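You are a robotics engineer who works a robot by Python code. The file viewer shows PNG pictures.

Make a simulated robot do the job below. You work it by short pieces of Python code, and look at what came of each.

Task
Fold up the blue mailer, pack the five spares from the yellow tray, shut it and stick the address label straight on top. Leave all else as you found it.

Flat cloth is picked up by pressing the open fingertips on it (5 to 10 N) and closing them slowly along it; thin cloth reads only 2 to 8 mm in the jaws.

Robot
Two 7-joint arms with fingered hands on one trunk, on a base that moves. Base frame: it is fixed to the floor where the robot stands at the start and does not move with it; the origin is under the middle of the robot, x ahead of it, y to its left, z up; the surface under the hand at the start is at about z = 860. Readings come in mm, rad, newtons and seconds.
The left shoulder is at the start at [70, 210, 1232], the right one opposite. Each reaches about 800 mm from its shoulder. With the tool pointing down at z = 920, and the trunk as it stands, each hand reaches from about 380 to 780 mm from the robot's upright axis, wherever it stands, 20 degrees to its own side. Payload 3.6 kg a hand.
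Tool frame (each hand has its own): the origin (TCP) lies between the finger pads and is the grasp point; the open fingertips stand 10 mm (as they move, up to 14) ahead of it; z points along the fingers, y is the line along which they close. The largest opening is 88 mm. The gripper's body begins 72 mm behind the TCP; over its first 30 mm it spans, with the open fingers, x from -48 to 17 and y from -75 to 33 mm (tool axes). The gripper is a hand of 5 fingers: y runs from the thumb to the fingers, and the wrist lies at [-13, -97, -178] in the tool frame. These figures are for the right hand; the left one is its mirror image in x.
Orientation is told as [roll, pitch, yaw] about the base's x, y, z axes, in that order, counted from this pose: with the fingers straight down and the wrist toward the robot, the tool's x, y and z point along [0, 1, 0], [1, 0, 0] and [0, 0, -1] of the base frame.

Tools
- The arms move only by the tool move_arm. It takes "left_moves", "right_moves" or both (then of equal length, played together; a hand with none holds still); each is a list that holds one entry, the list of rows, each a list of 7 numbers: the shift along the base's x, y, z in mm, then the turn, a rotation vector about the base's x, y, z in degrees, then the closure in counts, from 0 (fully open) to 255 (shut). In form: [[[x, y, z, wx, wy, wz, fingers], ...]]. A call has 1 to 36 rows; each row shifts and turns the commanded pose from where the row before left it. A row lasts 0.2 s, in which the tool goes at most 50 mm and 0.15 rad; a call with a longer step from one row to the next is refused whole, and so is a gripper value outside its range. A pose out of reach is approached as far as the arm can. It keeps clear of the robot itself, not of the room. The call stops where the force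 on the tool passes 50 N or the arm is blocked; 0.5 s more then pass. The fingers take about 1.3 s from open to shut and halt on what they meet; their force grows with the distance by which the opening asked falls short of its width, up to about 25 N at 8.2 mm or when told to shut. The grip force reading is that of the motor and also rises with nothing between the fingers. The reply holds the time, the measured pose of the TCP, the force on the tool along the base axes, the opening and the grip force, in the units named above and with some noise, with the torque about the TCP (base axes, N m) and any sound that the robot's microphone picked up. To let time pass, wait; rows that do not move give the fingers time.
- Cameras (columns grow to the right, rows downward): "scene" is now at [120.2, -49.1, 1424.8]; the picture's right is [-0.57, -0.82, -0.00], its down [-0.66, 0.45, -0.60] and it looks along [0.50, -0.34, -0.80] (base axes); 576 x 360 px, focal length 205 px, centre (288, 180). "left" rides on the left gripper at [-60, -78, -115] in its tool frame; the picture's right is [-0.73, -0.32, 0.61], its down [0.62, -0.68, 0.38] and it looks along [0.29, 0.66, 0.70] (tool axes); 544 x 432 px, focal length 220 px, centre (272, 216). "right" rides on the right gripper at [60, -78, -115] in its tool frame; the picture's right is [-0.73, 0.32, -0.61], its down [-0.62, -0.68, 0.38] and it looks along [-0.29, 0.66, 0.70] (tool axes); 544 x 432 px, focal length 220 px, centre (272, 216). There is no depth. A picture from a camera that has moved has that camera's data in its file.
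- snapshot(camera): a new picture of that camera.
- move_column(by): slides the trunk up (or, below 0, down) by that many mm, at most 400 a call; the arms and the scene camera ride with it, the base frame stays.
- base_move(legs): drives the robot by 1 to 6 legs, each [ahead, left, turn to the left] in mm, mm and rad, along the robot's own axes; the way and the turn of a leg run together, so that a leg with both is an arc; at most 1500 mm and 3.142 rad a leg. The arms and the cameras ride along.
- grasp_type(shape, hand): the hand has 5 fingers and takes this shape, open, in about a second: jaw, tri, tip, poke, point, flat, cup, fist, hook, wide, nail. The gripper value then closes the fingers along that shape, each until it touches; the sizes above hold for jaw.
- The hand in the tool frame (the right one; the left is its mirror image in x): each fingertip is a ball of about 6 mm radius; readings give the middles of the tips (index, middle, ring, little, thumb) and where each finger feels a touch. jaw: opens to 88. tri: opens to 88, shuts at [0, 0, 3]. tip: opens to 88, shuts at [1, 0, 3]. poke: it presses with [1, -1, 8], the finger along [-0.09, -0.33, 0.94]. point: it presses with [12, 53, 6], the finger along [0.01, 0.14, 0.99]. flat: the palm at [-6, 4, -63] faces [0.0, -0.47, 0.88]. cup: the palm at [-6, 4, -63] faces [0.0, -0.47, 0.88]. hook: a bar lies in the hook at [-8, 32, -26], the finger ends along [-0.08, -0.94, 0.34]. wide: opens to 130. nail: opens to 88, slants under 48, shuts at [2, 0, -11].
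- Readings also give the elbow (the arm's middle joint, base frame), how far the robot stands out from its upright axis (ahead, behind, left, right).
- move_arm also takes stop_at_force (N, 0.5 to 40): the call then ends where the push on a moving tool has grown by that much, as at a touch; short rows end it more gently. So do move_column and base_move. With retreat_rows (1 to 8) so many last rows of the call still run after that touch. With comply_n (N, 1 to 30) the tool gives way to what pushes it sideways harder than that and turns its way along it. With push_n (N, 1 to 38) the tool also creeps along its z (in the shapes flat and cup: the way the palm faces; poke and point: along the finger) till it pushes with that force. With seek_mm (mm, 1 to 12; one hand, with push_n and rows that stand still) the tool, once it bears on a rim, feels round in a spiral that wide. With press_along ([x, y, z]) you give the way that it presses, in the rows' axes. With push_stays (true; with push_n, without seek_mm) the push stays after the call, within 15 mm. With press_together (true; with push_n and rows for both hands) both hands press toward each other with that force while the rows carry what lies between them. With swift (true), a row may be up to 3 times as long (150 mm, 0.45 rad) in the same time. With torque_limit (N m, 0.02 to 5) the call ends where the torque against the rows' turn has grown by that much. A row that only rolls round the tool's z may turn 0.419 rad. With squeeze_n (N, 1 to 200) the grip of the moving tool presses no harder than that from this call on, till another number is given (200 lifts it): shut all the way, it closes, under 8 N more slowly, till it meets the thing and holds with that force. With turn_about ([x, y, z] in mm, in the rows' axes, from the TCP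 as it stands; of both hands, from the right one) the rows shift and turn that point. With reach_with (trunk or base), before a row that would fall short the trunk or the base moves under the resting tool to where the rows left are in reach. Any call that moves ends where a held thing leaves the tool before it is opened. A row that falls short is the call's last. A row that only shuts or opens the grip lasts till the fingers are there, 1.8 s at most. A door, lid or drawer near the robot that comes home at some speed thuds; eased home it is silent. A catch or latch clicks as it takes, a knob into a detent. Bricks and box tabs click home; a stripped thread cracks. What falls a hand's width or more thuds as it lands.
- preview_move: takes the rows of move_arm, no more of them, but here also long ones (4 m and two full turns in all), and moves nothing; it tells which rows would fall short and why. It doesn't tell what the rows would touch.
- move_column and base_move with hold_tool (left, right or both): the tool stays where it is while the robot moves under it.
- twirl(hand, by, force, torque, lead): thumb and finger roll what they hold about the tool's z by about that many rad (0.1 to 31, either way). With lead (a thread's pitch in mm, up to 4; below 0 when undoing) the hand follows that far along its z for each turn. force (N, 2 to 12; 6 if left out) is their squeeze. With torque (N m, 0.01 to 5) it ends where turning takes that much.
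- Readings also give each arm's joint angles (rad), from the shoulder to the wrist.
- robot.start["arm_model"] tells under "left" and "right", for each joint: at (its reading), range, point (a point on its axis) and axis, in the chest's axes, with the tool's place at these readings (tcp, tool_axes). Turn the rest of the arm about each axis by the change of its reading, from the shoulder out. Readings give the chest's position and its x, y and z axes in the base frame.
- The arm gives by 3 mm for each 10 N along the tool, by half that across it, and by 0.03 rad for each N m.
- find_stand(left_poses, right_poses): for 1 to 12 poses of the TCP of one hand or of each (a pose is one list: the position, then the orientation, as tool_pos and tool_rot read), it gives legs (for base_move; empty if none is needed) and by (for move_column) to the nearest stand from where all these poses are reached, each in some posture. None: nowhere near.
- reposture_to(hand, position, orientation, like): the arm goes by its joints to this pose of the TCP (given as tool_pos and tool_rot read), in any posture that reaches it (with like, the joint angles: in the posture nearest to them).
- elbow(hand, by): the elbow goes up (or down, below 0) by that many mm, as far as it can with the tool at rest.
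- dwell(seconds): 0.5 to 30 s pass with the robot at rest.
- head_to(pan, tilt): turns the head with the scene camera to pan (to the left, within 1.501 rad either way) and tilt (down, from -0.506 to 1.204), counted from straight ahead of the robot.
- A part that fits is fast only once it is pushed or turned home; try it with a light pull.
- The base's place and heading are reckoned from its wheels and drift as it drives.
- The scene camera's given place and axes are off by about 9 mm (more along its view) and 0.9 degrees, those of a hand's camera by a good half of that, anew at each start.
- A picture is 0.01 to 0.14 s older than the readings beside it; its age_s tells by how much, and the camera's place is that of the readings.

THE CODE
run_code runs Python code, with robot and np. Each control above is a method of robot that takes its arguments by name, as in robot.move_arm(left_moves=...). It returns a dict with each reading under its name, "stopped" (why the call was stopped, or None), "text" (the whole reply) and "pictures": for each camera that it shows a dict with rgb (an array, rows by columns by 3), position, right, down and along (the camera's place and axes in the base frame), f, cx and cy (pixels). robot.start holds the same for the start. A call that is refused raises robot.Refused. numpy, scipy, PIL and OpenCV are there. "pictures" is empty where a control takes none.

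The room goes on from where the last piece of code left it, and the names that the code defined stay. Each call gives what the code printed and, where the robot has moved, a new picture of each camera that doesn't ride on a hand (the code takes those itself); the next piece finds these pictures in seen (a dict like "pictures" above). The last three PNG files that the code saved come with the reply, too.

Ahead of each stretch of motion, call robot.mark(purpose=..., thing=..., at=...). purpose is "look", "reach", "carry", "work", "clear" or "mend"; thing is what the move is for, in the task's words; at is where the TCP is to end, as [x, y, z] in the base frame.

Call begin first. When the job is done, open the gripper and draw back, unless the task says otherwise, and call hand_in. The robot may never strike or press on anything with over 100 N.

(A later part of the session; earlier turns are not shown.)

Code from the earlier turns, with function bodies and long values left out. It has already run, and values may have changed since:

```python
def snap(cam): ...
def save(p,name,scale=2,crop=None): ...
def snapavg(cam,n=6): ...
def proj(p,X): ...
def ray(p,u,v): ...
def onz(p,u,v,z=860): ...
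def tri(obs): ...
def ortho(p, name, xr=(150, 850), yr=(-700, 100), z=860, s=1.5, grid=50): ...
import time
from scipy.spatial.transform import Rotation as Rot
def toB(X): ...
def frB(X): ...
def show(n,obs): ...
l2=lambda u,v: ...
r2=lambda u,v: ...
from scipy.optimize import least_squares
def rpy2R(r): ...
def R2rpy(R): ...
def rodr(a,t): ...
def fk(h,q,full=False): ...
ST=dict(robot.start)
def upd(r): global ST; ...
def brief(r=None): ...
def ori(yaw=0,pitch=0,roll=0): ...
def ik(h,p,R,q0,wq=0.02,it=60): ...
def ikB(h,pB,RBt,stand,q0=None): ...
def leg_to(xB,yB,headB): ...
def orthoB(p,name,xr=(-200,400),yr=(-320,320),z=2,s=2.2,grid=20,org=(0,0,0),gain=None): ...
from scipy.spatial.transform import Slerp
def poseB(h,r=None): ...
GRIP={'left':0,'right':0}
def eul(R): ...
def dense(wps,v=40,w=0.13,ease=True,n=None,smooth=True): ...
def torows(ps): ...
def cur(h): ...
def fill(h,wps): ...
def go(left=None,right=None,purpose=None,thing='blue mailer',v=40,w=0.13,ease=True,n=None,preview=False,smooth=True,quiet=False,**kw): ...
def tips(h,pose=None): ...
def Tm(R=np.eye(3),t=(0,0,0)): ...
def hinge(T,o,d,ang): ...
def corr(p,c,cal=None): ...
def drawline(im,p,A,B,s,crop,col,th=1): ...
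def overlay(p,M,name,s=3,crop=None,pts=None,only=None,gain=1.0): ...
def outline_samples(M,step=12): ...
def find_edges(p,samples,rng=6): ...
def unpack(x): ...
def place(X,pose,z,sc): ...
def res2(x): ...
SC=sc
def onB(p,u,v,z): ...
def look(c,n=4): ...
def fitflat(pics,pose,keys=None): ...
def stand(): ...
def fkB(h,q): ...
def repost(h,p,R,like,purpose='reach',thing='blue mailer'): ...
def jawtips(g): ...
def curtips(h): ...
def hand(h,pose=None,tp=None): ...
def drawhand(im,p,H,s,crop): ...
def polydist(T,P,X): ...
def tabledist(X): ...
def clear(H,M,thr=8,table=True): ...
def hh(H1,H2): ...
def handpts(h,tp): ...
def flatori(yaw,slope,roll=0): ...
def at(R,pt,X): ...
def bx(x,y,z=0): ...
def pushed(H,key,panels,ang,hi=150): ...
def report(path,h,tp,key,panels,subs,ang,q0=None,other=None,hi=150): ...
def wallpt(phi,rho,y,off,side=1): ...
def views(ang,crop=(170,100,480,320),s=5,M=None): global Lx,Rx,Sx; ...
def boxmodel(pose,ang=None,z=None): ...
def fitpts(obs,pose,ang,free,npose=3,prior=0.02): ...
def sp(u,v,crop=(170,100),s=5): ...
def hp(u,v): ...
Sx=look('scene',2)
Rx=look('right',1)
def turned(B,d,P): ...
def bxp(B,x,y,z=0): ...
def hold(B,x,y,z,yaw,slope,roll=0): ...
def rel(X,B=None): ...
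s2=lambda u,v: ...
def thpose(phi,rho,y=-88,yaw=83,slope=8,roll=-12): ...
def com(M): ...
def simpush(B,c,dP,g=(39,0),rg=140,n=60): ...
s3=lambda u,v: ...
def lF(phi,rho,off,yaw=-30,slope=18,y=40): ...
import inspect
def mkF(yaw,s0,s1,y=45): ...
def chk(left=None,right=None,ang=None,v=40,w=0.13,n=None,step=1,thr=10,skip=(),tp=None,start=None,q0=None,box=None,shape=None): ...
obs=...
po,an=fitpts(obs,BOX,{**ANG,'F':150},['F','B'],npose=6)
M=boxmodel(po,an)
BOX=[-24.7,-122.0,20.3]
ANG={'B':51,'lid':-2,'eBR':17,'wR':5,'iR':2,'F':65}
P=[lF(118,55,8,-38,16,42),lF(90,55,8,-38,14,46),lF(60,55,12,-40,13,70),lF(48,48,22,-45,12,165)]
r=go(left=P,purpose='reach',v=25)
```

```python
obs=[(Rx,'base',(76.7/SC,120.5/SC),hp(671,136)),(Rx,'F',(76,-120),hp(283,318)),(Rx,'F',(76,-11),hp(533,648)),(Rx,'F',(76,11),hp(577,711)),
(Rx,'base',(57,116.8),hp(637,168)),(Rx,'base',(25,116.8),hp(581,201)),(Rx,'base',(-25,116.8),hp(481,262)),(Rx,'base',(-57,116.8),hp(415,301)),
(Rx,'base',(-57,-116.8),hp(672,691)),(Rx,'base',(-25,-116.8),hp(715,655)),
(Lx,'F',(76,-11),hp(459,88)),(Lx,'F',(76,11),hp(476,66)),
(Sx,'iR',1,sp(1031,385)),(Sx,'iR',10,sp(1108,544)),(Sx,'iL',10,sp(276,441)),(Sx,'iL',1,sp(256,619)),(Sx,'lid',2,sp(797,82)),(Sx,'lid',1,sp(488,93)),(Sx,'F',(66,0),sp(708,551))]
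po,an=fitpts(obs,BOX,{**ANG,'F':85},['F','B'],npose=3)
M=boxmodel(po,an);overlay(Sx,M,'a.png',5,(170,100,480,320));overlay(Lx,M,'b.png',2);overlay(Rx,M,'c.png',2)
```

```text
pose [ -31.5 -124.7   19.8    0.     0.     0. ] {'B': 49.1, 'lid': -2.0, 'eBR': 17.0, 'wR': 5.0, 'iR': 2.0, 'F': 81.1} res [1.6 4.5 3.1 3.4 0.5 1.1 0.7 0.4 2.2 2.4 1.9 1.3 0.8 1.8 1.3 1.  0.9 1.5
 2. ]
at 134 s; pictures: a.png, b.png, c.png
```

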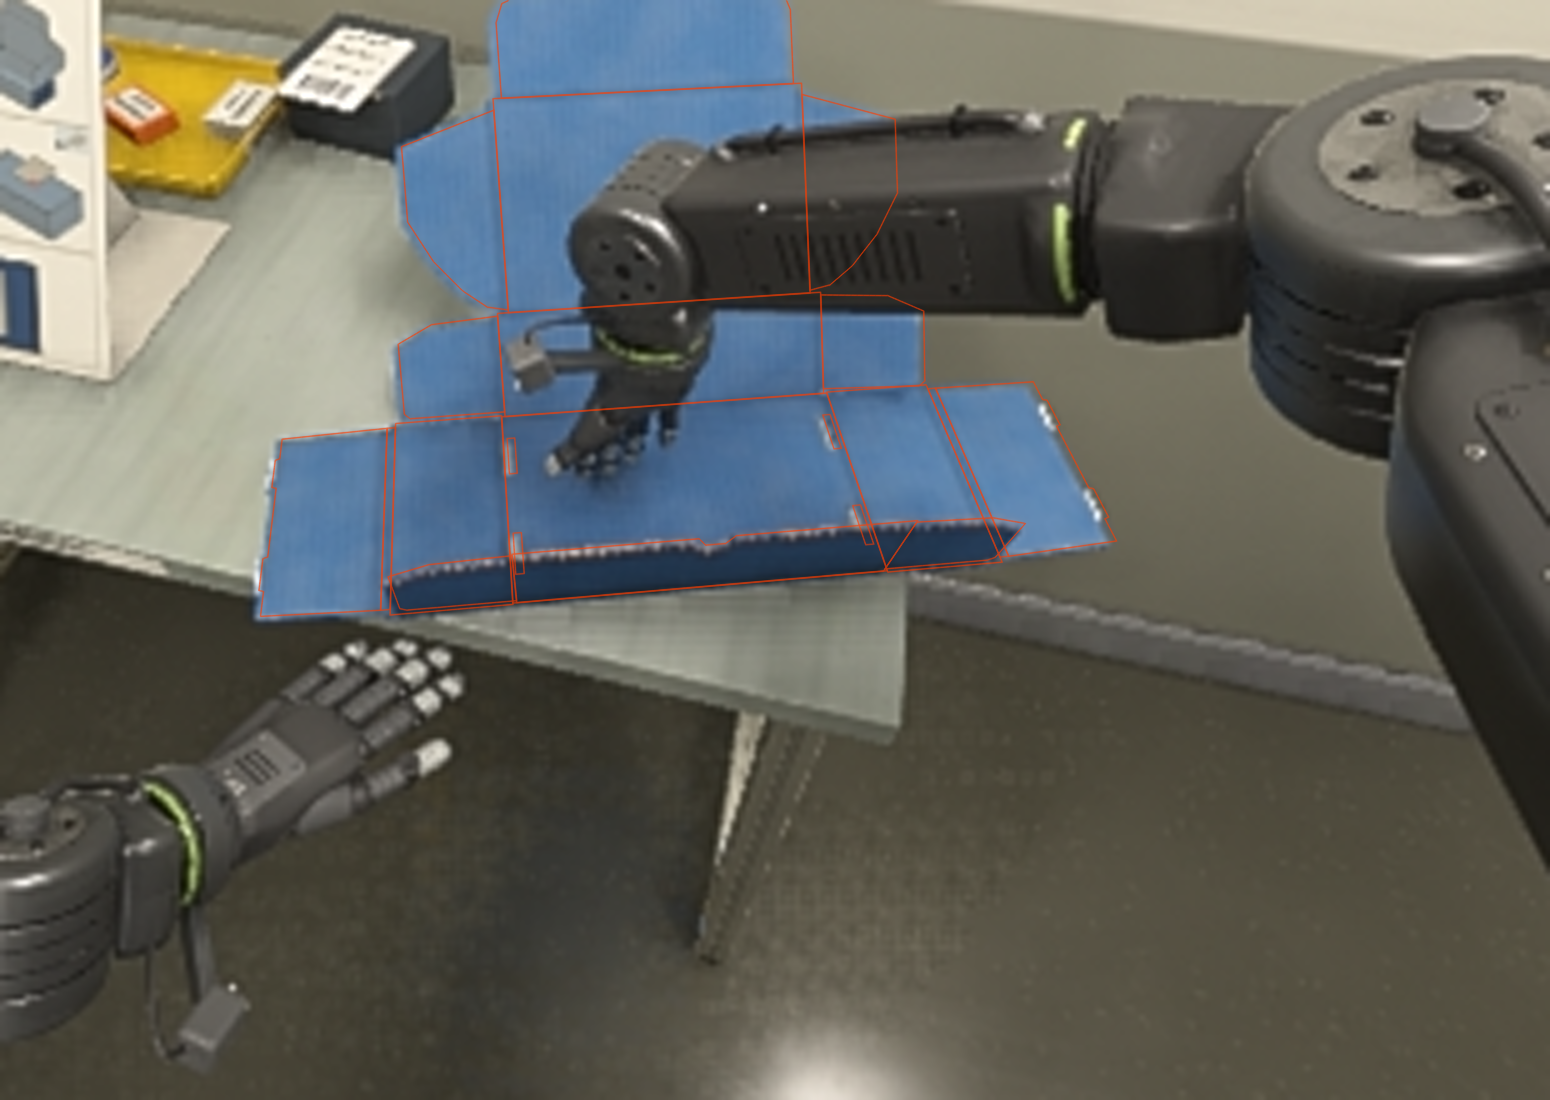

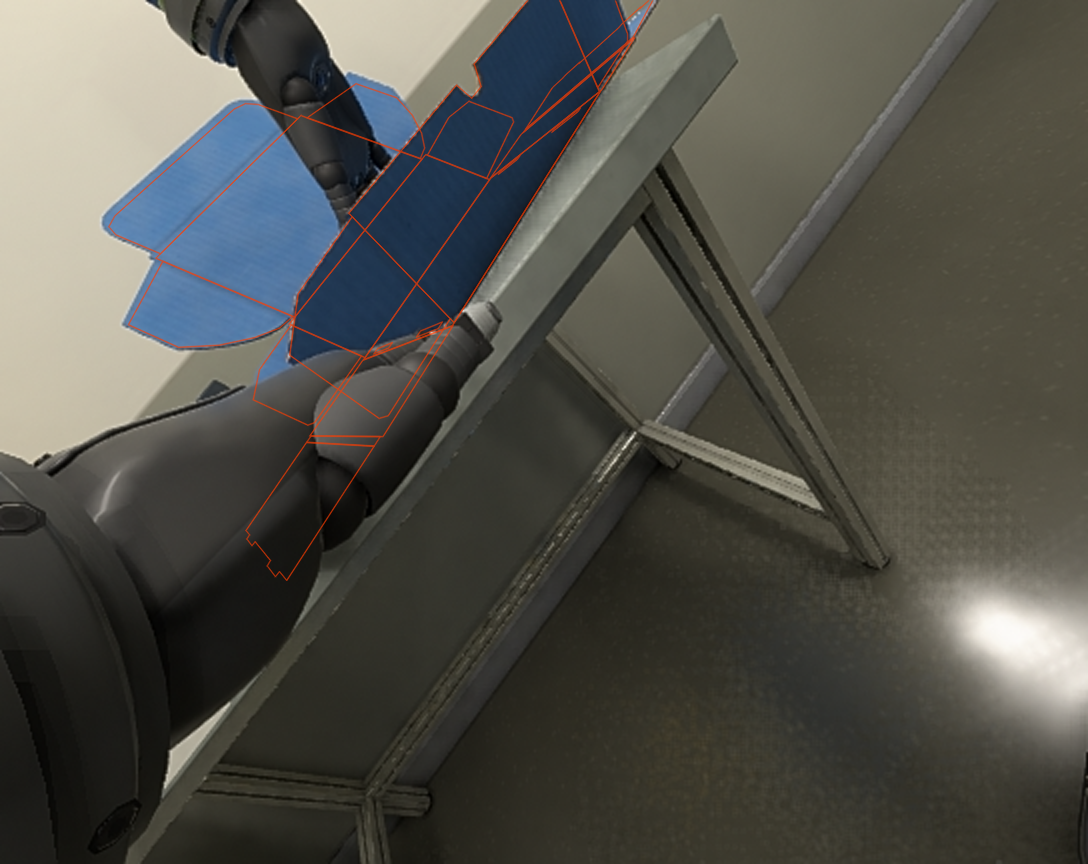

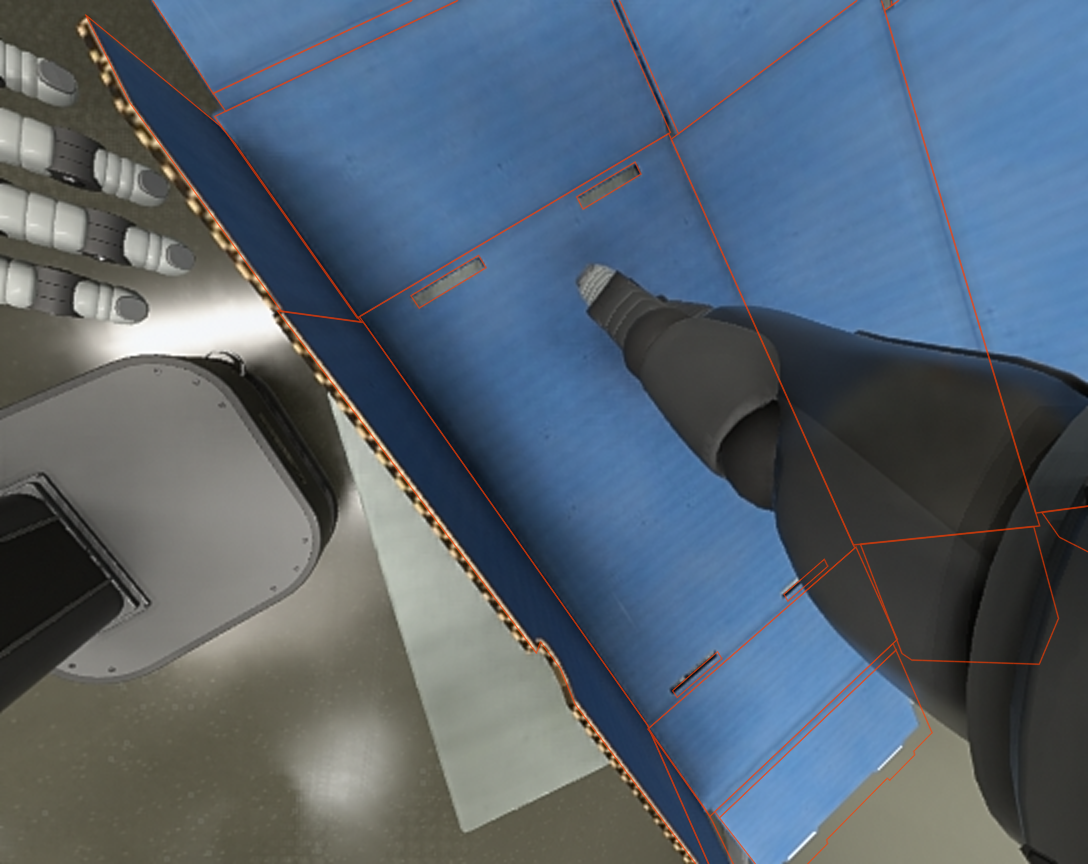

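```python
BOX=[-31.5,-124.7,19.8];ANG={'B':51,'lid':-2,'eBR':17,'wR':5,'iR':2,'F':81.3}
def cup(h,pitch=15,yaw=0,roll=0,B=None):
    "jaw pointing inward along the box's y, thumb toward the front, index on top"
    s=1 if h=='left' else -1;c,n=np.cos(np.radians(pitch)),np.sin(np.radians(pitch))
    z=np.array([0,-s*c,-n]);y=np.array([1.,0,0]);R=np.c_[np.cross(y,z),y,z]
    return Rot.from_euler('z',(B or BOX)[2]+yaw,degrees=True).as_matrix()@Rot.from_euler('y',roll,degrees=True).as_matrix()@R
def jt(h,g,i):
    t=jawtips(g)[i].copy()
    if h=='left':t[0]*=-1
    return t
def jw(h,R,g,i,x,y,z): return (*at(R,jt(h,g,i),bx(x,y,z)),g)
KC={'F':5.7,'B':5.7,'lid':5.3,'L':3.7,'R':3.7,'sL':3.7,'sR':3.7,'iL':3.7,'iR':3.7,'eFL':1.8,'eFR':1.8,'eBL':1.8,'eBR':1.8,'wL':3.5,'wR':3.5,'flap':5.1}
def sim(hands,free,panels,ang,lim=None,step=3,show=6,extra=None,box=None,hold=None):
    "hands: {h:(waypoints incl. start, tipfun)}; frictionless quasi-static folding"
    box=box or BOX;D={h:dense(w,step,0.03,False) for h,(w,f) in hands.items()};N=max(len(d) for d in D.values())-1
    D={h:dense(w,step,0.03,False,N) for h,(w,f) in hands.items()}
    a=dict(ang);rest=np.array([a.get(k,0.) for k in free],float);x=rest.copy();K=np.sqrt([KC[k] for k in free]);out=[]
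    lo=np.array([(lim or {}).get(k,(-90,179))[0] for k in free]);hi=np.array([(lim or {}).get(k,(-90,179))[1] for k in free])
    for i in range(N+1):
        Hs=[hand(h,D[h][i],hands[h][1](D[h][i][2])) for h in D];H=[np.concatenate([q[j] for q in Hs]) for j in range(3)]
        M=boxmodel(box,{**a,**dict(zip(free,x))});near={k:np.where(polydist(*M[k],H[0])[0]-H[1]<12)[0] for k in panels};near={k:v for k,v in near.items() if len(v)}
        def f(x):
            M=boxmodel(box,{**a,**dict(zip(free,x))})
            return np.concatenate([K*(x-rest)]+[np.maximum(0,H[1][v]-polydist(*M[k],H[0][v])[0])*60 for k,v in near.items()]+([extra(M,dict(zip(free,x)))] if extra else []))
        x=least_squares(f,np.clip(x,lo+1e-3,hi-1e-3),bounds=(lo,hi),max_nfev=12,diff_step=None,x_scale=1.0).x
        rest=np.minimum(np.maximum(rest,0.7*(x-23.6)),x+15);out.append(x.copy())
        if i%show==0 or i==N:
            M=boxmodel(box,{**a,**dict(zip(free,x))});c={}
            for k,(T,P) in M.items():
                if k.startswith('slot'):continue
                d=polydist(T,P,H[0])[0]-H[1];j=d.argmin()
                if d[j]<4:c[k]=f"{H[2][j]}{d[j]:.0f}@{np.round(((H[0][j]-T[:3,3])@T[:3,:3])[:2]).astype(int).tolist()}"
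            t=(tabledist(H[0])-H[1]).min()
            print(i,*[np.round(rel(D[h][i][0],box)).astype(int).tolist()+[int(D[h][i][2])] for h in D],{k:int(round(v)) for k,v in zip(free,x)},c,'T%d'%t,hh(H,hold) if hold else '')
    print('rest',dict(zip(free,rest.round())));return dict(zip(free,x))
Rc=cup('left',15)
PE=[jw('left',Rc,150,0,128,210,54),jw('left',Rc,150,0,131,174,52),jw('left',Rc,150,0,100,173,55),jw('left',Rc,150,0,68,160,63),jw('left',Rc,150,0,58,132,68),jw('left',Rc,150,0,95,131,60),jw('left',Rc,150,0,126,126,52),jw('left',Rc,150,0,115,95,54),jw('left',Rc,190,0,97,72,58),jw('left',Rc,235,0,88,68,60)]
t=time.time();sim({'left':(PE,jawtips)},['B','eBL','lid','wL'],['B','eBL','lid','wL'],ANG,hold=hand('right'));print(time.time()-t)
q=np.array(ST['left_joint angles'])
for w in PE:
    q,e,er,mg=ikB('left',w[0],w[1],stand(),q);print(q.round(2),round(e),round(mg,2))
```

```text
0 [104, 214, 50, 150] {'B': 51, 'eBL': 0, 'lid': -2, 'wL': 0} {} T14 (139, 'thumb', 'thumb')
6 [110, 191, 48, 150] {'B': 51, 'eBL': 0, 'lid': -2, 'wL': 0} {} T12 (125, 'thumb', 'thumb')
12 [107, 178, 48, 150] {'B': 51, 'eBL': 0, 'lid': -2, 'wL': 0} {} T12 (114, 'thumb', 'thumb')
18 [92, 176, 49, 150] {'B': 54, 'eBL': 8, 'lid': -2, 'wL': 0} {'eBL': 'index-0@[54, -66]'} T13 (102, 'thumb', 'thumb')
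24 [72, 176, 52, 150] {'B': 58, 'eBL': 22, 'lid': -2, 'wL': 0} {'eBL': 'index-0@[55, -57]'} T16 (90, 'thumb', 'thumb')
30 [53, 171, 56, 150] {'B': 51, 'eBL': 1, 'lid': -2, 'wL': 0} {} T20 (77, 'thumb', 'thumb')
36 [43, 159, 60, 150] {'B': 51, 'eBL': 1, 'lid': -2, 'wL': 0} {} T24 (62, 'thumb', 'thumb')
42 [35, 139, 63, 150] {'B': 51, 'eBL': 1, 'lid': -2, 'wL': 0} {} T28 (42, 'thumb', 'thumb')
48 [40, 136, 63, 150] {'B': 51, 'eBL': 1, 'lid': -2, 'wL': 0} {} T27 (41, 'thumb', 'thumb')
54 [61, 136, 58, 150] {'B': 51, 'eBL': 1, 'lid': -2, 'wL': 0} {'eBL': 'little1@[52, -32]'} T22 (52, 'thumb', 'thumb')
60 [81, 133, 53, 150] {'B': 46, 'eBL': -17, 'lid': -2, 'wL': 0} {'eBL': 'little-0@[37, -36]'} T18 (66, 'thumb', 'thumb')
66 [101, 130, 48, 150] {'B': 35, 'eBL': -35, 'lid': -2, 'wL': 0} {'eBL': 'ring-0@[18, -54]'} T13 (79, 'thumb', 'index')
72 [100, 123, 48, 150] {'B': 35, 'eBL': -56, 'lid': -2, 'wL': 0} {'B': 'middle0@[61, 122]', 'eBL': 'ring-0@[11, -54]'} T12 (74, 'thumb', 'index')
78 [92, 101, 50, 150] {'B': 20, 'eBL': -41, 'lid': -2, 'wL': 0} {'B': 'little-0@[44, 123]', 'eBL': 'little0@[1, -44]'} T14 (56, 'thumb', 'index')
84 [84, 85, 52, 173] {'B': 25, 'eBL': -41, 'lid': -2, 'wL': 0} {'B': 'little0@[41, 119]', 'eBL': 'little-0@[-4, -41]'} T16 (47, 'thumb', 'index')
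89 [79, 72, 56, 235] {'B': 33, 'eBL': -41, 'lid': -2, 'wL': 0} {} T20 (49, 'thumb', 'index')
rest {'B': np.float64(33.0), 'eBL': np.float64(-41.0), 'lid': np.float64(-2.0), 'wL': np.float64(0.0)}
11.016468286514282
[ 1.08  0.7  -1.71  1.03  0.58  0.52  2.13] 0 0.83
[ 1.07  0.63 -1.69  1.03  0.62  0.46  2.08] 0 0.85
[ 1.01  0.73 -1.62  1.23  0.68  0.37  1.94] 0 0.93
[ 0.92  0.8  -1.5   1.43  0.79  0.25  1.75] 0 1.04
[ 0.85  0.76 -1.4   1.49  0.89  0.15  1.58] 0 1.01
[ 0.99  0.67 -1.56  1.28  0.79  0.27  1.8 ] 0 0.98
[ 1.05  0.56 -1.65  1.06  0.69  0.37  1.97] 0 0.9
[ 1.01  0.53 -1.58  1.12  0.76  0.28  1.85] 0 0.91
[ 0.97  0.51 -1.51  1.18  0.84  0.2   1.71] 0 0.89
[ 0.97  0.51 -1.5   1.19  0.86  0.19  1.68] 0 0.89
at 134 s; pictures: none, as the robot has not moved
```

```python
src=inspect.getsource(sim).replace("x=least_squares(f,np.clip(x,lo+1e-3,hi-1e-3),bounds=(lo,hi),max_nfev=12,diff_step=None,x_scale=1.0).x","for _ in range(5):\n            x0=np.clip(x,lo+1e-3,hi-1e-3);x=least_squares(f,x0,bounds=(np.maximum(lo,x0-2),np.minimum(hi,x0+2)),max_nfev=6,method='dogbox').x\n            if np.abs(x-x0).max()<1.5:break")
SIMSRC=src;exec(src)
t=time.time();sim({'left':(PE,jawtips)},['B','eBL','lid','wL'],['B','eBL','lid','wL'],ANG,hold=hand('right'),show=5);print(time.time()-t)
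```

```text
0 [104, 214, 50, 150] {'B': 51, 'eBL': 0, 'lid': -2, 'wL': 0} {} T14 (139, 'thumb', 'thumb')
5 [109, 194, 48, 150] {'B': 51, 'eBL': 0, 'lid': -2, 'wL': 0} {} T13 (127, 'thumb', 'thumb')
10 [108, 181, 48, 150] {'B': 51, 'eBL': 0, 'lid': -2, 'wL': 0} {} T12 (117, 'thumb', 'thumb')
15 [102, 176, 48, 150] {'B': 51, 'eBL': 0, 'lid': -2, 'wL': 0} {'eBL': 'index0@[54, -72]'} T12 (109, 'thumb', 'thumb')
20 [85, 177, 50, 150] {'B': 55, 'eBL': 13, 'lid': -2, 'wL': 0} {'eBL': 'index-0@[55, -62]'} T14 (98, 'thumb', 'thumb')
25 [69, 175, 52, 150] {'B': 58, 'eBL': 25, 'lid': -2, 'wL': 0} {'eBL': 'index-0@[56, -56]'} T16 (88, 'thumb', 'thumb')
30 [53, 171, 56, 150] {'B': 58, 'eBL': 41, 'lid': -2, 'wL': 0} {'eBL': 'index-0@[59, -50]'} T20 (77, 'thumb', 'thumb')
35 [44, 162, 59, 150] {'B': 56, 'eBL': 54, 'lid': -2, 'wL': 0} {'eBL': 'index-0@[58, -47]'} T23 (65, 'thumb', 'thumb')
40 [37, 145, 62, 150] {'B': 54, 'eBL': 74, 'lid': -2, 'wL': 0} {'eBL': 'index-0@[56, -45]'} T27 (48, 'thumb', 'thumb')
45 [34, 136, 64, 150] {'B': 52, 'eBL': 84, 'lid': -2, 'wL': 0} {'eBL': 'index-0@[58, -42]'} T28 (39, 'thumb', 'thumb')
50 [46, 136, 61, 150] {'B': 53, 'eBL': 82, 'lid': -2, 'wL': 0} {'eBL': 'index-0@[47, -48]'} T26 (43, 'thumb', 'thumb')
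55 [65, 135, 57, 150] {'B': 51, 'eBL': 84, 'lid': -2, 'wL': 0} {'eBL': 'thumb0@[65, -21]'} T22 (54, 'thumb', 'thumb')
60 [81, 133, 53, 150] {'B': 52, 'eBL': 84, 'lid': -2, 'wL': 0} {'eBL': 'thumb-0@[49, -29]'} T18 (66, 'thumb', 'thumb')
65 [99, 130, 49, 150] {'B': 52, 'eBL': 87, 'lid': -2, 'wL': 0} {'B': 'index2@[70, 127]', 'eBL': 'thumb-0@[33, -36]', 'wL': 'index3@[21, 2]'} T13 (78, 'thumb', 'index')
70 [102, 128, 48, 150] {'B': 51, 'eBL': 92, 'lid': -2, 'wL': 0} {'B': 'index0@[71, 124]', 'eBL': 'thumb-0@[30, -37]', 'wL': 'index1@[18, 1]'} T12 (78, 'thumb', 'index')
75 [96, 112, 49, 150] {'B': 57, 'eBL': 120, 'lid': -2, 'wL': 0} {'B': 'index-0@[68, 108]', 'eBL': 'thumb-0@[31, -38]', 'lid': 'index2@[-4, 113]', 'wL': 'index2@[17, -2]'} T13 (65, 'thumb', 'index')
80 [90, 96, 50, 155] {'B': 63, 'eBL': 140, 'lid': -2, 'wL': 0} {'B': 'index-0@[65, 92]', 'eBL': 'thumb-0@[39, -39]', 'lid': 'index3@[-1, 111]', 'wL': 'index0@[25, -4]'} T14 (53, 'thumb', 'index')
85 [83, 82, 52, 178] {'B': 73, 'eBL': 154, 'lid': -1, 'wL': 11} {'B': 'index-0@[61, 78]', 'eBL': 'thumb-0@[47, -45]', 'wL': 'palm-0@[27, -2]'} T16 (46, 'thumb', 'index')
89 [79, 72, 56, 235] {'B': 86, 'eBL': 175, 'lid': -4, 'wL': 25} {'B': 'index-0@[61, 68]', 'eBL': 'thumb-0@[50, -54]', 'wL': 'palm-0@[28, -2]'} T20 (49, 'thumb', 'index')
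rest {'B': np.float64(51.0), 'eBL': np.float64(106.0), 'lid': np.float64(-2.0), 'wL': np.float64(1.0)}
19.86106777191162
at 134 s; pictures: none, as the robot has not moved
```

```python
Rc=cup('left',10)
def J(g,x,y,z): return jw('left',Rc,g,0,x,y,z)
PE=[J(140,127,208,52),J(140,131,173,50),J(140,100,171,52),J(140,68,160,59),J(135,60,134,63),J(130,98,132,56),J(125,135,126,50),J(130,122,96,51),J(180,99,73,55),J(240,87,69,57)]
sim({'left':(PE,jawtips)},['B','eBL','lid','wL'],['B','eBL','lid','wL'],ANG,hold=hand('right'),show=5)
p0,R0=poseB('left')[:2]
AP=[(bx(-150,255,35),Slerp([0,1],Rot.from_matrix([R0,Rc]))(0.55).as_matrix(),60),J(130,20,232,60)]+PE[:2]
chk(left=AP,tp={'left':jawtips},thr=14,v=35)
```

```text
0 [102, 211, 48, 140] {'B': 51, 'eBL': 0, 'lid': -2, 'wL': 0} {} T10 (135, 'thumb', 'thumb')
5 [107, 192, 46, 140] {'B': 51, 'eBL': 0, 'lid': -2, 'wL': 0} {} T9 (124, 'thumb', 'thumb')
10 [107, 180, 46, 140] {'B': 51, 'eBL': 0, 'lid': -2, 'wL': 0} {} T8 (114, 'thumb', 'thumb')
15 [100, 174, 46, 140] {'B': 51, 'eBL': 1, 'lid': -2, 'wL': 0} {'eBL': 'index0@[52, -70]'} T8 (105, 'thumb', 'thumb')
20 [82, 175, 47, 140] {'B': 55, 'eBL': 12, 'lid': -2, 'wL': 0} {'eBL': 'index-0@[53, -60]'} T9 (94, 'thumb', 'thumb')
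25 [66, 173, 49, 140] {'B': 58, 'eBL': 25, 'lid': -2, 'wL': 0} {'eBL': 'index-0@[53, -53]'} T11 (84, 'thumb', 'thumb')
30 [50, 169, 52, 140] {'B': 57, 'eBL': 41, 'lid': -2, 'wL': 0} {'eBL': 'index-0@[57, -47]'} T15 (73, 'thumb', 'thumb')
35 [42, 161, 55, 139] {'B': 56, 'eBL': 54, 'lid': -2, 'wL': 0} {'eBL': 'index-0@[56, -44]'} T18 (62, 'thumb', 'thumb')
40 [35, 143, 58, 136] {'B': 54, 'eBL': 74, 'lid': -2, 'wL': 0} {'eBL': 'index-0@[53, -41]'} T20 (44, 'thumb', 'thumb')
45 [35, 137, 58, 134] {'B': 53, 'eBL': 81, 'lid': -2, 'wL': 0} {'eBL': 'index-0@[52, -41]'} T21 (38, 'thumb', 'thumb')
50 [49, 137, 56, 132] {'B': 50, 'eBL': 79, 'lid': -2, 'wL': 0} {'eBL': 'thumb-0@[79, -7]'} T18 (44, 'thumb', 'thumb')
55 [68, 136, 52, 130] {'B': 51, 'eBL': 83, 'lid': -2, 'wL': 0} {'eBL': 'thumb0@[62, -17]'} T15 (54, 'thumb', 'thumb')
60 [85, 133, 49, 128] {'B': 52, 'eBL': 84, 'lid': -2, 'wL': 0} {'eBL': 'thumb-0@[47, -26]'} T12 (66, 'thumb', 'thumb')
65 [102, 130, 46, 126] {'B': 52, 'eBL': 87, 'lid': -2, 'wL': 0} {'eBL': 'thumb-0@[31, -34]'} T9 (77, 'thumb', 'index')
70 [107, 128, 46, 125] {'B': 51, 'eBL': 91, 'lid': -2, 'wL': 0} {'eBL': 'thumb-0@[28, -36]'} T8 (79, 'thumb', 'index')
75 [101, 114, 46, 128] {'B': 50, 'eBL': 116, 'lid': -2, 'wL': 0} {'B': 'index-0@[72, 110]', 'eBL': 'thumb-0@[32, -32]', 'lid': 'index1@[-3, 110]', 'wL': 'index1@[10, -1]'} T9 (66, 'thumb', 'index')
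80 [94, 97, 47, 134] {'B': 56, 'eBL': 135, 'lid': -2, 'wL': 0} {'B': 'index-0@[67, 94]', 'eBL': 'thumb-0@[40, -33]', 'lid': 'index2@[-4, 104]', 'wL': 'index2@[14, -2]'} T9 (53, 'thumb', 'index')
85 [86, 85, 48, 161] {'B': 67, 'eBL': 149, 'lid': -2, 'wL': 0} {'B': 'index-0@[61, 81]', 'eBL': 'thumb-0@[47, -39]', 'wL': 'index3@[20, 4]'} T11 (45, 'thumb', 'index')
90 [78, 73, 53, 240] {'B': 86, 'eBL': 174, 'lid': -2, 'wL': 0} {'B': 'index-2@[58, 69]', 'eBL': 'thumb-2@[49, -51]', 'wL': 'palm3@[23, 5]'} T15 (48, 'thumb', 'index')
rest {'B': np.float64(51.0), 'eBL': np.float64(105.0), 'lid': np.float64(-2.0), 'wL': np.float64(0.0)}
18 rows
0  l [-183, 217, -27] ik0/0.24 {} (163, 'middle', 'thumb')
1  l [-182, 219, -23] ik0/0.23 {} (163, 'middle', 'thumb')
2  l [-180, 225, -14] ik0/0.24 {} (164, 'middle', 'thumb')
3  l [-176, 232, -2] ik0/0.25 {} (166, 'middle', 'thumb')
4  l [-171, 238, 8] ik0/0.27 {} (168, 'index', 'thumb')
5  l [-166, 243, 18] ik0/0.30 {} (169, 'index', 'thumb')
6  l [-159, 249, 26] ik0/0.34 {} (171, 'index', 'thumb')
7  l [-153, 253, 33] ik0/0.38 {} (173, 'index', 'thumb')
8  l [-144, 257, 38] ik0/0.43 {} (173, 'index', 'thumb')
9  l [-124, 256, 44] ik0/0.51 {} (165, 'index', 'thumb')
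10  l [-96, 252, 49] ik0/0.60 {} (153, 'index', 'thumb')
11  l [-63, 246, 52] ik0/0.72 {} (142, 'index', 'thumb')
12  l [-30, 240, 55] ik0/0.85 {} (136, 'index', 'thumb')
13  l [1, 234, 55] ik0/0.95 {} (132, 'thumb', 'thumb')
14  l [37, 227, 54] ik0/0.91 {} (125, 'thumb', 'thumb')
15  l [74, 219, 50] ik0/0.85 {'table': ('little', 14)} (128, 'thumb', 'thumb')
16  l [101, 212, 48] ik0/0.79 {'table': ('little', 11)} (135, 'thumb', 'thumb')
17  l [106, 191, 46] ik0/0.81 {'eBL': ('index', 11), 'table': ('little', 9)} (122, 'thumb', 'thumb')
18  l [106, 176, 46] ik0/0.84 {'eBL': ('index', 5), 'table': ('little', 9)} (111, 'thumb', 'thumb')
at 134 s; pictures: none, as the robot has not moved
```

```python
def T_(g,x,y,z): return jw('left',Rc,g,4,x,y,z)
PE=[T_(140,122,208,48),T_(140,131,173,45),T_(130,100,170,47),T_(100,70,160,52),T_(80,63,131,49),T_(85,56,102,47),T_(150,58,76,50),T_(235,68,69,52)]
sim({'left':(PE,jawtips)},['B','eBL','lid','wL'],['B','eBL','lid','wL'],ANG,hold=hand('right'),show=4)
AP=[(bx(-150,255,35),Slerp([0,1],Rot.from_matrix([R0,Rc]))(0.55).as_matrix(),60),T_(130,0,232,56)]+PE[:2]
chk(left=AP,tp={'left':jawtips},thr=14,v=35,step=2)
```

```text
0 [148, 210, 48, 140] {'B': 51, 'eBL': 0, 'lid': -2, 'wL': 0} {} T11 (165, 'thumb', 'thumb')
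4 [156, 195, 47, 140] {'B': 51, 'eBL': 0, 'lid': -2, 'wL': 0} {} T9 (161, 'thumb', 'thumb')
8 [159, 183, 46, 140] {'B': 51, 'eBL': 0, 'lid': -2, 'wL': 0} {} T8 (155, 'thumb', 'index')
12 [157, 175, 45, 140] {'B': 51, 'eBL': 0, 'lid': -2, 'wL': 0} {} T8 (149, 'thumb', 'index')
16 [149, 172, 46, 136] {'B': 52, 'eBL': 3, 'lid': -2, 'wL': 0} {'eBL': 'thumb0@[63, -65]'} T8 (141, 'thumb', 'index')
20 [135, 173, 47, 132] {'B': 54, 'eBL': 13, 'lid': -2, 'wL': 0} {'eBL': 'thumb-0@[74, -58]'} T9 (130, 'thumb', 'thumb')
24 [122, 171, 48, 123] {'B': 57, 'eBL': 23, 'lid': -2, 'wL': 0} {'eBL': 'thumb-0@[51, -49]'} T11 (117, 'thumb', 'thumb')
28 [109, 167, 51, 110] {'B': 57, 'eBL': 38, 'lid': -2, 'wL': 0} {'eBL': 'thumb-0@[54, -43]'} T14 (104, 'thumb', 'thumb')
32 [103, 160, 52, 98] {'B': 56, 'eBL': 50, 'lid': -2, 'wL': 0} {'eBL': 'thumb-0@[53, -39]'} T15 (92, 'thumb', 'thumb')
36 [101, 149, 51, 90] {'B': 55, 'eBL': 63, 'lid': -2, 'wL': 0} {'eBL': 'thumb-0@[47, -36]'} T14 (83, 'thumb', 'thumb')
40 [100, 136, 50, 82] {'B': 53, 'eBL': 79, 'lid': -2, 'wL': 0} {'eBL': 'thumb-0@[42, -32]'} T12 (74, 'thumb', 'thumb')
44 [98, 124, 49, 81] {'B': 50, 'eBL': 95, 'lid': -2, 'wL': 0} {'B': 'index2@[77, 121]', 'eBL': 'thumb-0@[42, -27]', 'wL': 'index1@[16, -4]'} T11 (65, 'thumb', 'index')
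48 [95, 113, 48, 83] {'B': 51, 'eBL': 110, 'lid': -2, 'wL': 1} {'B': 'index0@[75, 115]', 'eBL': 'thumb-0@[44, -25]', 'lid': 'index0@[-1, 110]', 'wL': 'index-0@[20, -4]'} T10 (55, 'thumb', 'index')
52 [91, 101, 47, 90] {'B': 54, 'eBL': 123, 'lid': -2, 'wL': 2} {'B': 'index-0@[76, 119]', 'eBL': 'thumb-0@[47, -26]', 'lid': 'index1@[-1, 108]', 'wL': 'index-0@[14, -2]'} T10 (47, 'thumb', 'index')
56 [87, 90, 48, 119] {'B': 60, 'eBL': 136, 'lid': -2, 'wL': 1} {'B': 'index-0@[65, 87]', 'eBL': 'thumb-0@[50, -32]', 'lid': 'index2@[-2, 112]', 'wL': 'index-0@[17, 1]'} T11 (42, 'thumb', 'index')
60 [83, 79, 50, 147] {'B': 69, 'eBL': 148, 'lid': -2, 'wL': 0} {'B': 'index-0@[72, 125]', 'eBL': 'thumb-0@[54, -40]', 'wL': 'index1@[19, 3]'} T13 (40, 'thumb', 'index')
63 [78, 72, 52, 235] {'B': 86, 'eBL': 174, 'lid': -2, 'wL': 0} {'B': 'index-1@[58, 68]', 'eBL': 'thumb-1@[50, -51]', 'wL': 'palm3@[22, 5]'} T15 (47, 'thumb', 'index')
rest {'B': np.float64(51.0), 'eBL': np.float64(106.0), 'lid': np.float64(-2.0), 'wL': np.float64(0.0)}
18 rows
0  l [-183, 217, -27] ik0/0.24 {} (163, 'middle', 'thumb')
2  l [-180, 224, -13] ik0/0.23 {} (163, 'middle', 'thumb')
4  l [-171, 237, 9] ik0/0.27 {} (168, 'index', 'thumb')
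6  l [-159, 248, 27] ik0/0.34 {} (171, 'index', 'thumb')
8  l [-139, 257, 39] ik0/0.45 {} (171, 'index', 'thumb')
10  l [-73, 251, 50] ik0/0.68 {} (147, 'index', 'thumb')
12  l [11, 237, 56] ik0/0.96 {} (135, 'thumb', 'thumb')
14  l [84, 225, 54] ik0/0.82 {} (137, 'thumb', 'thumb')
16  l [147, 210, 48] ik0/0.45 {'eBL': ('thumb', 13), 'table': ('little', 12)} (164, 'thumb', 'thumb')
18  l [157, 175, 45] ik0/0.16 {'eBL': ('thumb', 5), 'table': ('little', 8)} (149, 'thumb', 'index')
at 134 s; pictures: none, as the robot has not moved
```

```python
def T_(g,x,y,z,yaw=0): return jw('left',cup('left',10,yaw),g,4,x,y,z)
PE=[T_(190,120,208,48,8),T_(190,131,173,45,8),T_(160,100,170,47,5),T_(105,74,160,51,0),T_(70,68,132,48,-5),T_(75,62,102,46,-6),T_(135,58,77,49,-4),T_(235,68,69,52,0)]
sim({'left':(PE,jawtips)},['B','eBL','lid','wL'],['B','eBL','lid','wL'],ANG,hold=hand('right'),show=4)
robot.mark(purpose='reach',thing='blue mailer',at=[float(x) for x in frB(PE[1][0])])
r=upd(robot.grasp_type(shape='jaw',hand='left'));GRIP['left']=0
p0,R0=poseB('left')[:2]
AP=[(bx(-150,255,35),Slerp([0,1],Rot.from_matrix([R0,cup('left',10,8)]))(0.6).as_matrix(),60),T_(160,0,232,56,8)]+PE[:2]
r=go(left=AP,purpose='reach',v=38)
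print(rel(tips('left')).round(0),r.get('left_touch'))
views(ANG)
```

```text
0 [137, 213, 48, 190] {'B': 51, 'eBL': 0, 'lid': -2, 'wL': 0} {} T11 (163, 'thumb', 'thumb')
4 [146, 198, 47, 190] {'B': 51, 'eBL': 0, 'lid': -2, 'wL': 0} {} T9 (161, 'thumb', 'thumb')
8 [150, 187, 46, 190] {'B': 51, 'eBL': 0, 'lid': -2, 'wL': 0} {} T8 (156, 'thumb', 'index')
12 [149, 178, 45, 190] {'B': 51, 'eBL': 0, 'lid': -2, 'wL': 0} {'eBL': 'thumb2@[69, -68]'} T8 (149, 'thumb', 'index')
16 [140, 175, 46, 177] {'B': 53, 'eBL': 8, 'lid': -2, 'wL': 0} {'eBL': 'thumb-0@[75, -62]'} T8 (139, 'thumb', 'index')
20 [125, 175, 47, 163] {'B': 55, 'eBL': 17, 'lid': -2, 'wL': 0} {'eBL': 'thumb-0@[72, -54]'} T10 (127, 'thumb', 'thumb')
24 [114, 170, 49, 136] {'B': 59, 'eBL': 28, 'lid': -2, 'wL': 0} {'eBL': 'thumb0@[51, -47]'} T12 (112, 'thumb', 'thumb')
28 [106, 162, 51, 104] {'B': 57, 'eBL': 45, 'lid': -2, 'wL': 0} {'eBL': 'thumb-0@[51, -41]'} T14 (97, 'thumb', 'thumb')
32 [105, 150, 51, 91] {'B': 56, 'eBL': 57, 'lid': -2, 'wL': 0} {'eBL': 'thumb-0@[45, -38]'} T13 (88, 'thumb', 'thumb')
36 [106, 138, 49, 78] {'B': 55, 'eBL': 71, 'lid': -2, 'wL': 0} {'eBL': 'thumb-0@[39, -36]'} T12 (81, 'thumb', 'thumb')
40 [105, 126, 48, 70] {'B': 51, 'eBL': 88, 'lid': -2, 'wL': 0} {'eBL': 'thumb-0@[37, -31]'} T11 (73, 'thumb', 'index')
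44 [103, 114, 47, 72] {'B': 48, 'eBL': 105, 'lid': -2, 'wL': 0} {'eBL': 'thumb-0@[39, -27]', 'wL': 'index2@[34, -14]'} T10 (63, 'thumb', 'index')
48 [100, 102, 46, 74] {'B': 49, 'eBL': 120, 'lid': -1, 'wL': 2} {'eBL': 'thumb-0@[42, -26]', 'wL': 'index-0@[31, -9]'} T9 (54, 'thumb', 'index')
52 [95, 91, 47, 95] {'B': 54, 'eBL': 133, 'lid': -1, 'wL': 5} {'eBL': 'thumb-0@[46, -29]', 'wL': 'index-0@[24, -4]'} T9 (47, 'thumb', 'index')
56 [89, 81, 48, 122] {'B': 62, 'eBL': 143, 'lid': -1, 'wL': 7} {'B': 'index1@[75, 125]', 'eBL': 'thumb-0@[52, -34]', 'wL': 'index-0@[19, 0]'} T11 (42, 'thumb', 'index')
60 [81, 73, 51, 202] {'B': 79, 'eBL': 165, 'lid': -2, 'wL': 0} {'B': 'index-0@[58, 69]', 'eBL': 'thumb-0@[51, -48]', 'wL': 'palm1@[20, 4]'} T14 (45, 'thumb', 'index')
61 [78, 72, 52, 235] {'B': 86, 'eBL': 175, 'lid': -2, 'wL': 0} {'B': 'index-1@[58, 68]', 'eBL': 'thumb-1@[50, -51]', 'wL': 'palm3@[25, 6]'} T15 (47, 'thumb', 'index')
rest {'B': np.float64(51.0), 'eBL': np.float64(106.0), 'lid': np.float64(-2.0), 'wL': np.float64(0.0)}
t 139.8 stopped None
left B [49.9 94.2 49.7] rot [-1.399 -0.003  0.271] F [ 0.6  0.6 -0.7] gap 21.9 gf 0.0 q [ 0.75  0.42 -0.85  0.8  -0.42  0.47  2.62]
right B [-102.  -110.6   51.7] rot [-0.005  0.677  0.415] F [ 0.7 -0.2 19.5] gap 0.0 gf 0.1 q [ 1.6   0.22 -2.02  1.32  1.73 -1.17  0.66]
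 err left [2.  1.2 0.5] [-0.1 -0.2  0. ]
['right_still pressing with: 20', 'right_touch: [-, [-8.0, 95.1, -15.7], -, -, -]', "left joints allow a turn about the tool's z of: [0.349, -0.175]"]
[[169. 177.  50.]
 [169. 179.  37.]
 [168. 184.  23.]
 [169. 197.  12.]
 [133. 173.  44.]] None
at 140 s; pictures: scene, a.png, b.png, c.png
```

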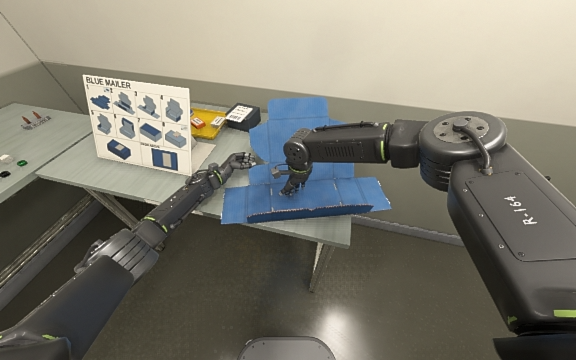

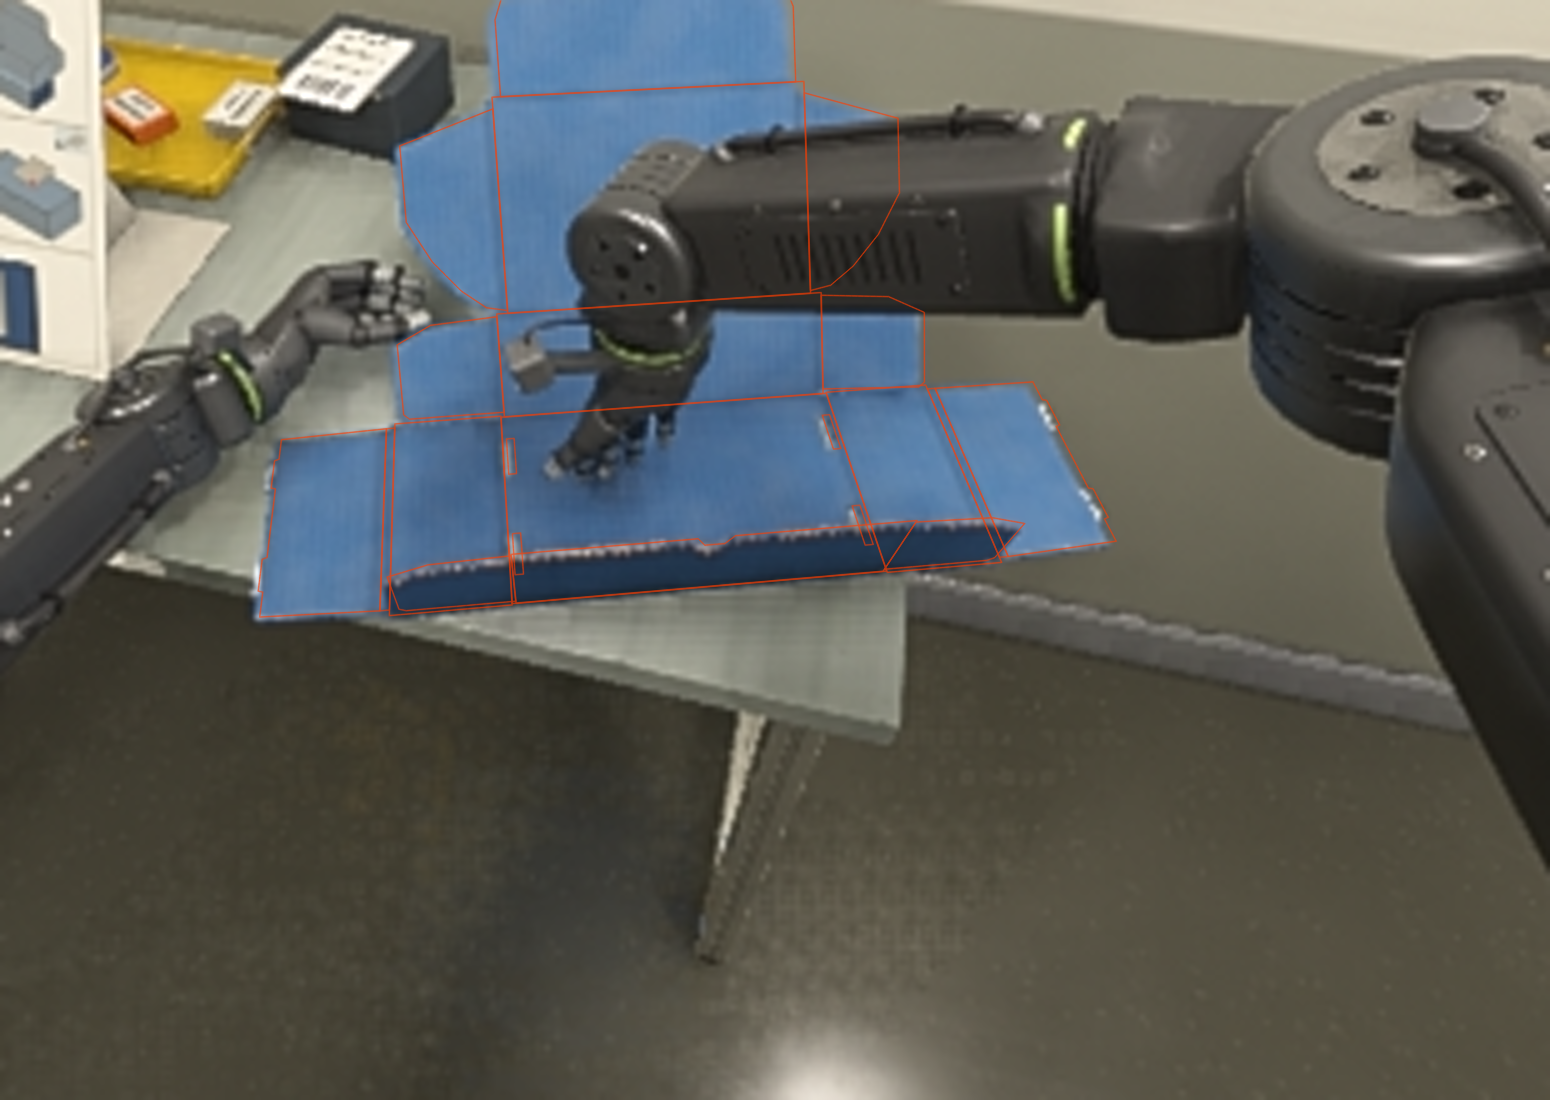

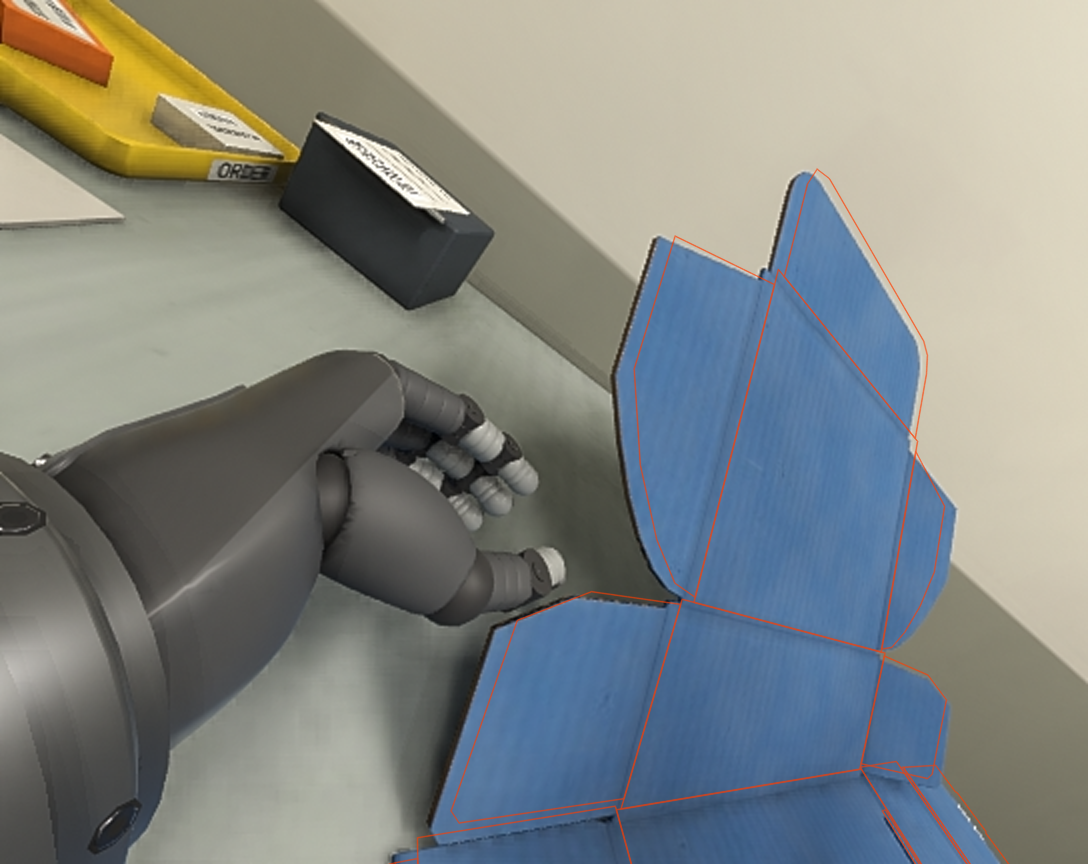

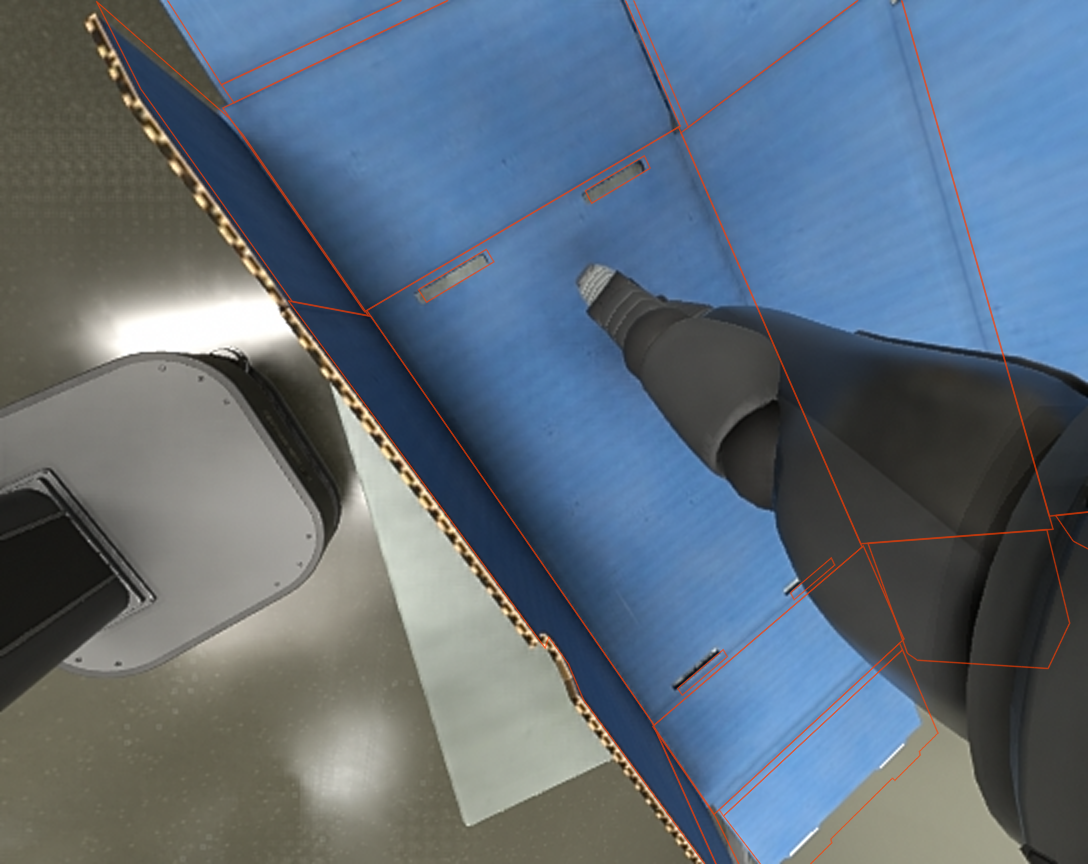

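```python
r=go(left=[PE[2],PE[3],T_(70,68,135,48,-5)],purpose='work',v=18)
print(rel(tips('left')).round(0),r.get('left_touch'))
views({**ANG,'eBL':80})
```

```text
t 141.7 stopped None
left B [22.3 35.9 52.8] rot [-1.398e+00  1.000e-03  4.100e-02] F [ 0.6  2.6 -1.9] gap 68.1 gf 0.1 q [ 0.78  0.44 -0.98  0.87 -0.44  0.59  2.68]
right B [-101.8 -110.8   50.1] rot [-0.006  0.678  0.413] F [ 2.4  1.8 17.8] gap 0.0 gf 0.1 q [ 1.6   0.22 -2.02  1.32  1.73 -1.17  0.66]
 err left [-1.  -0.7  0.7] [-0.1  0.  -0.2]
['left_touch: [-, -, -, -, [0.0, -53.4, 6.4]]', 'right_still pressing with: 20', 'right_touch: [-, [-7.7, 92.9, -12.5], -, -, -]', "left joints allow a turn about the tool's z of: [0.349, -0.175]"]
[[142. 124.  53.]
 [142. 128.  40.]
 [144. 134.  26.]
 [146. 146.  15.]
 [ 58. 137.  46.]] [None, None, None, None, [0.0, -53.4, 6.4]]
at 143 s; pictures: scene, a.png, b.png, c.png
```

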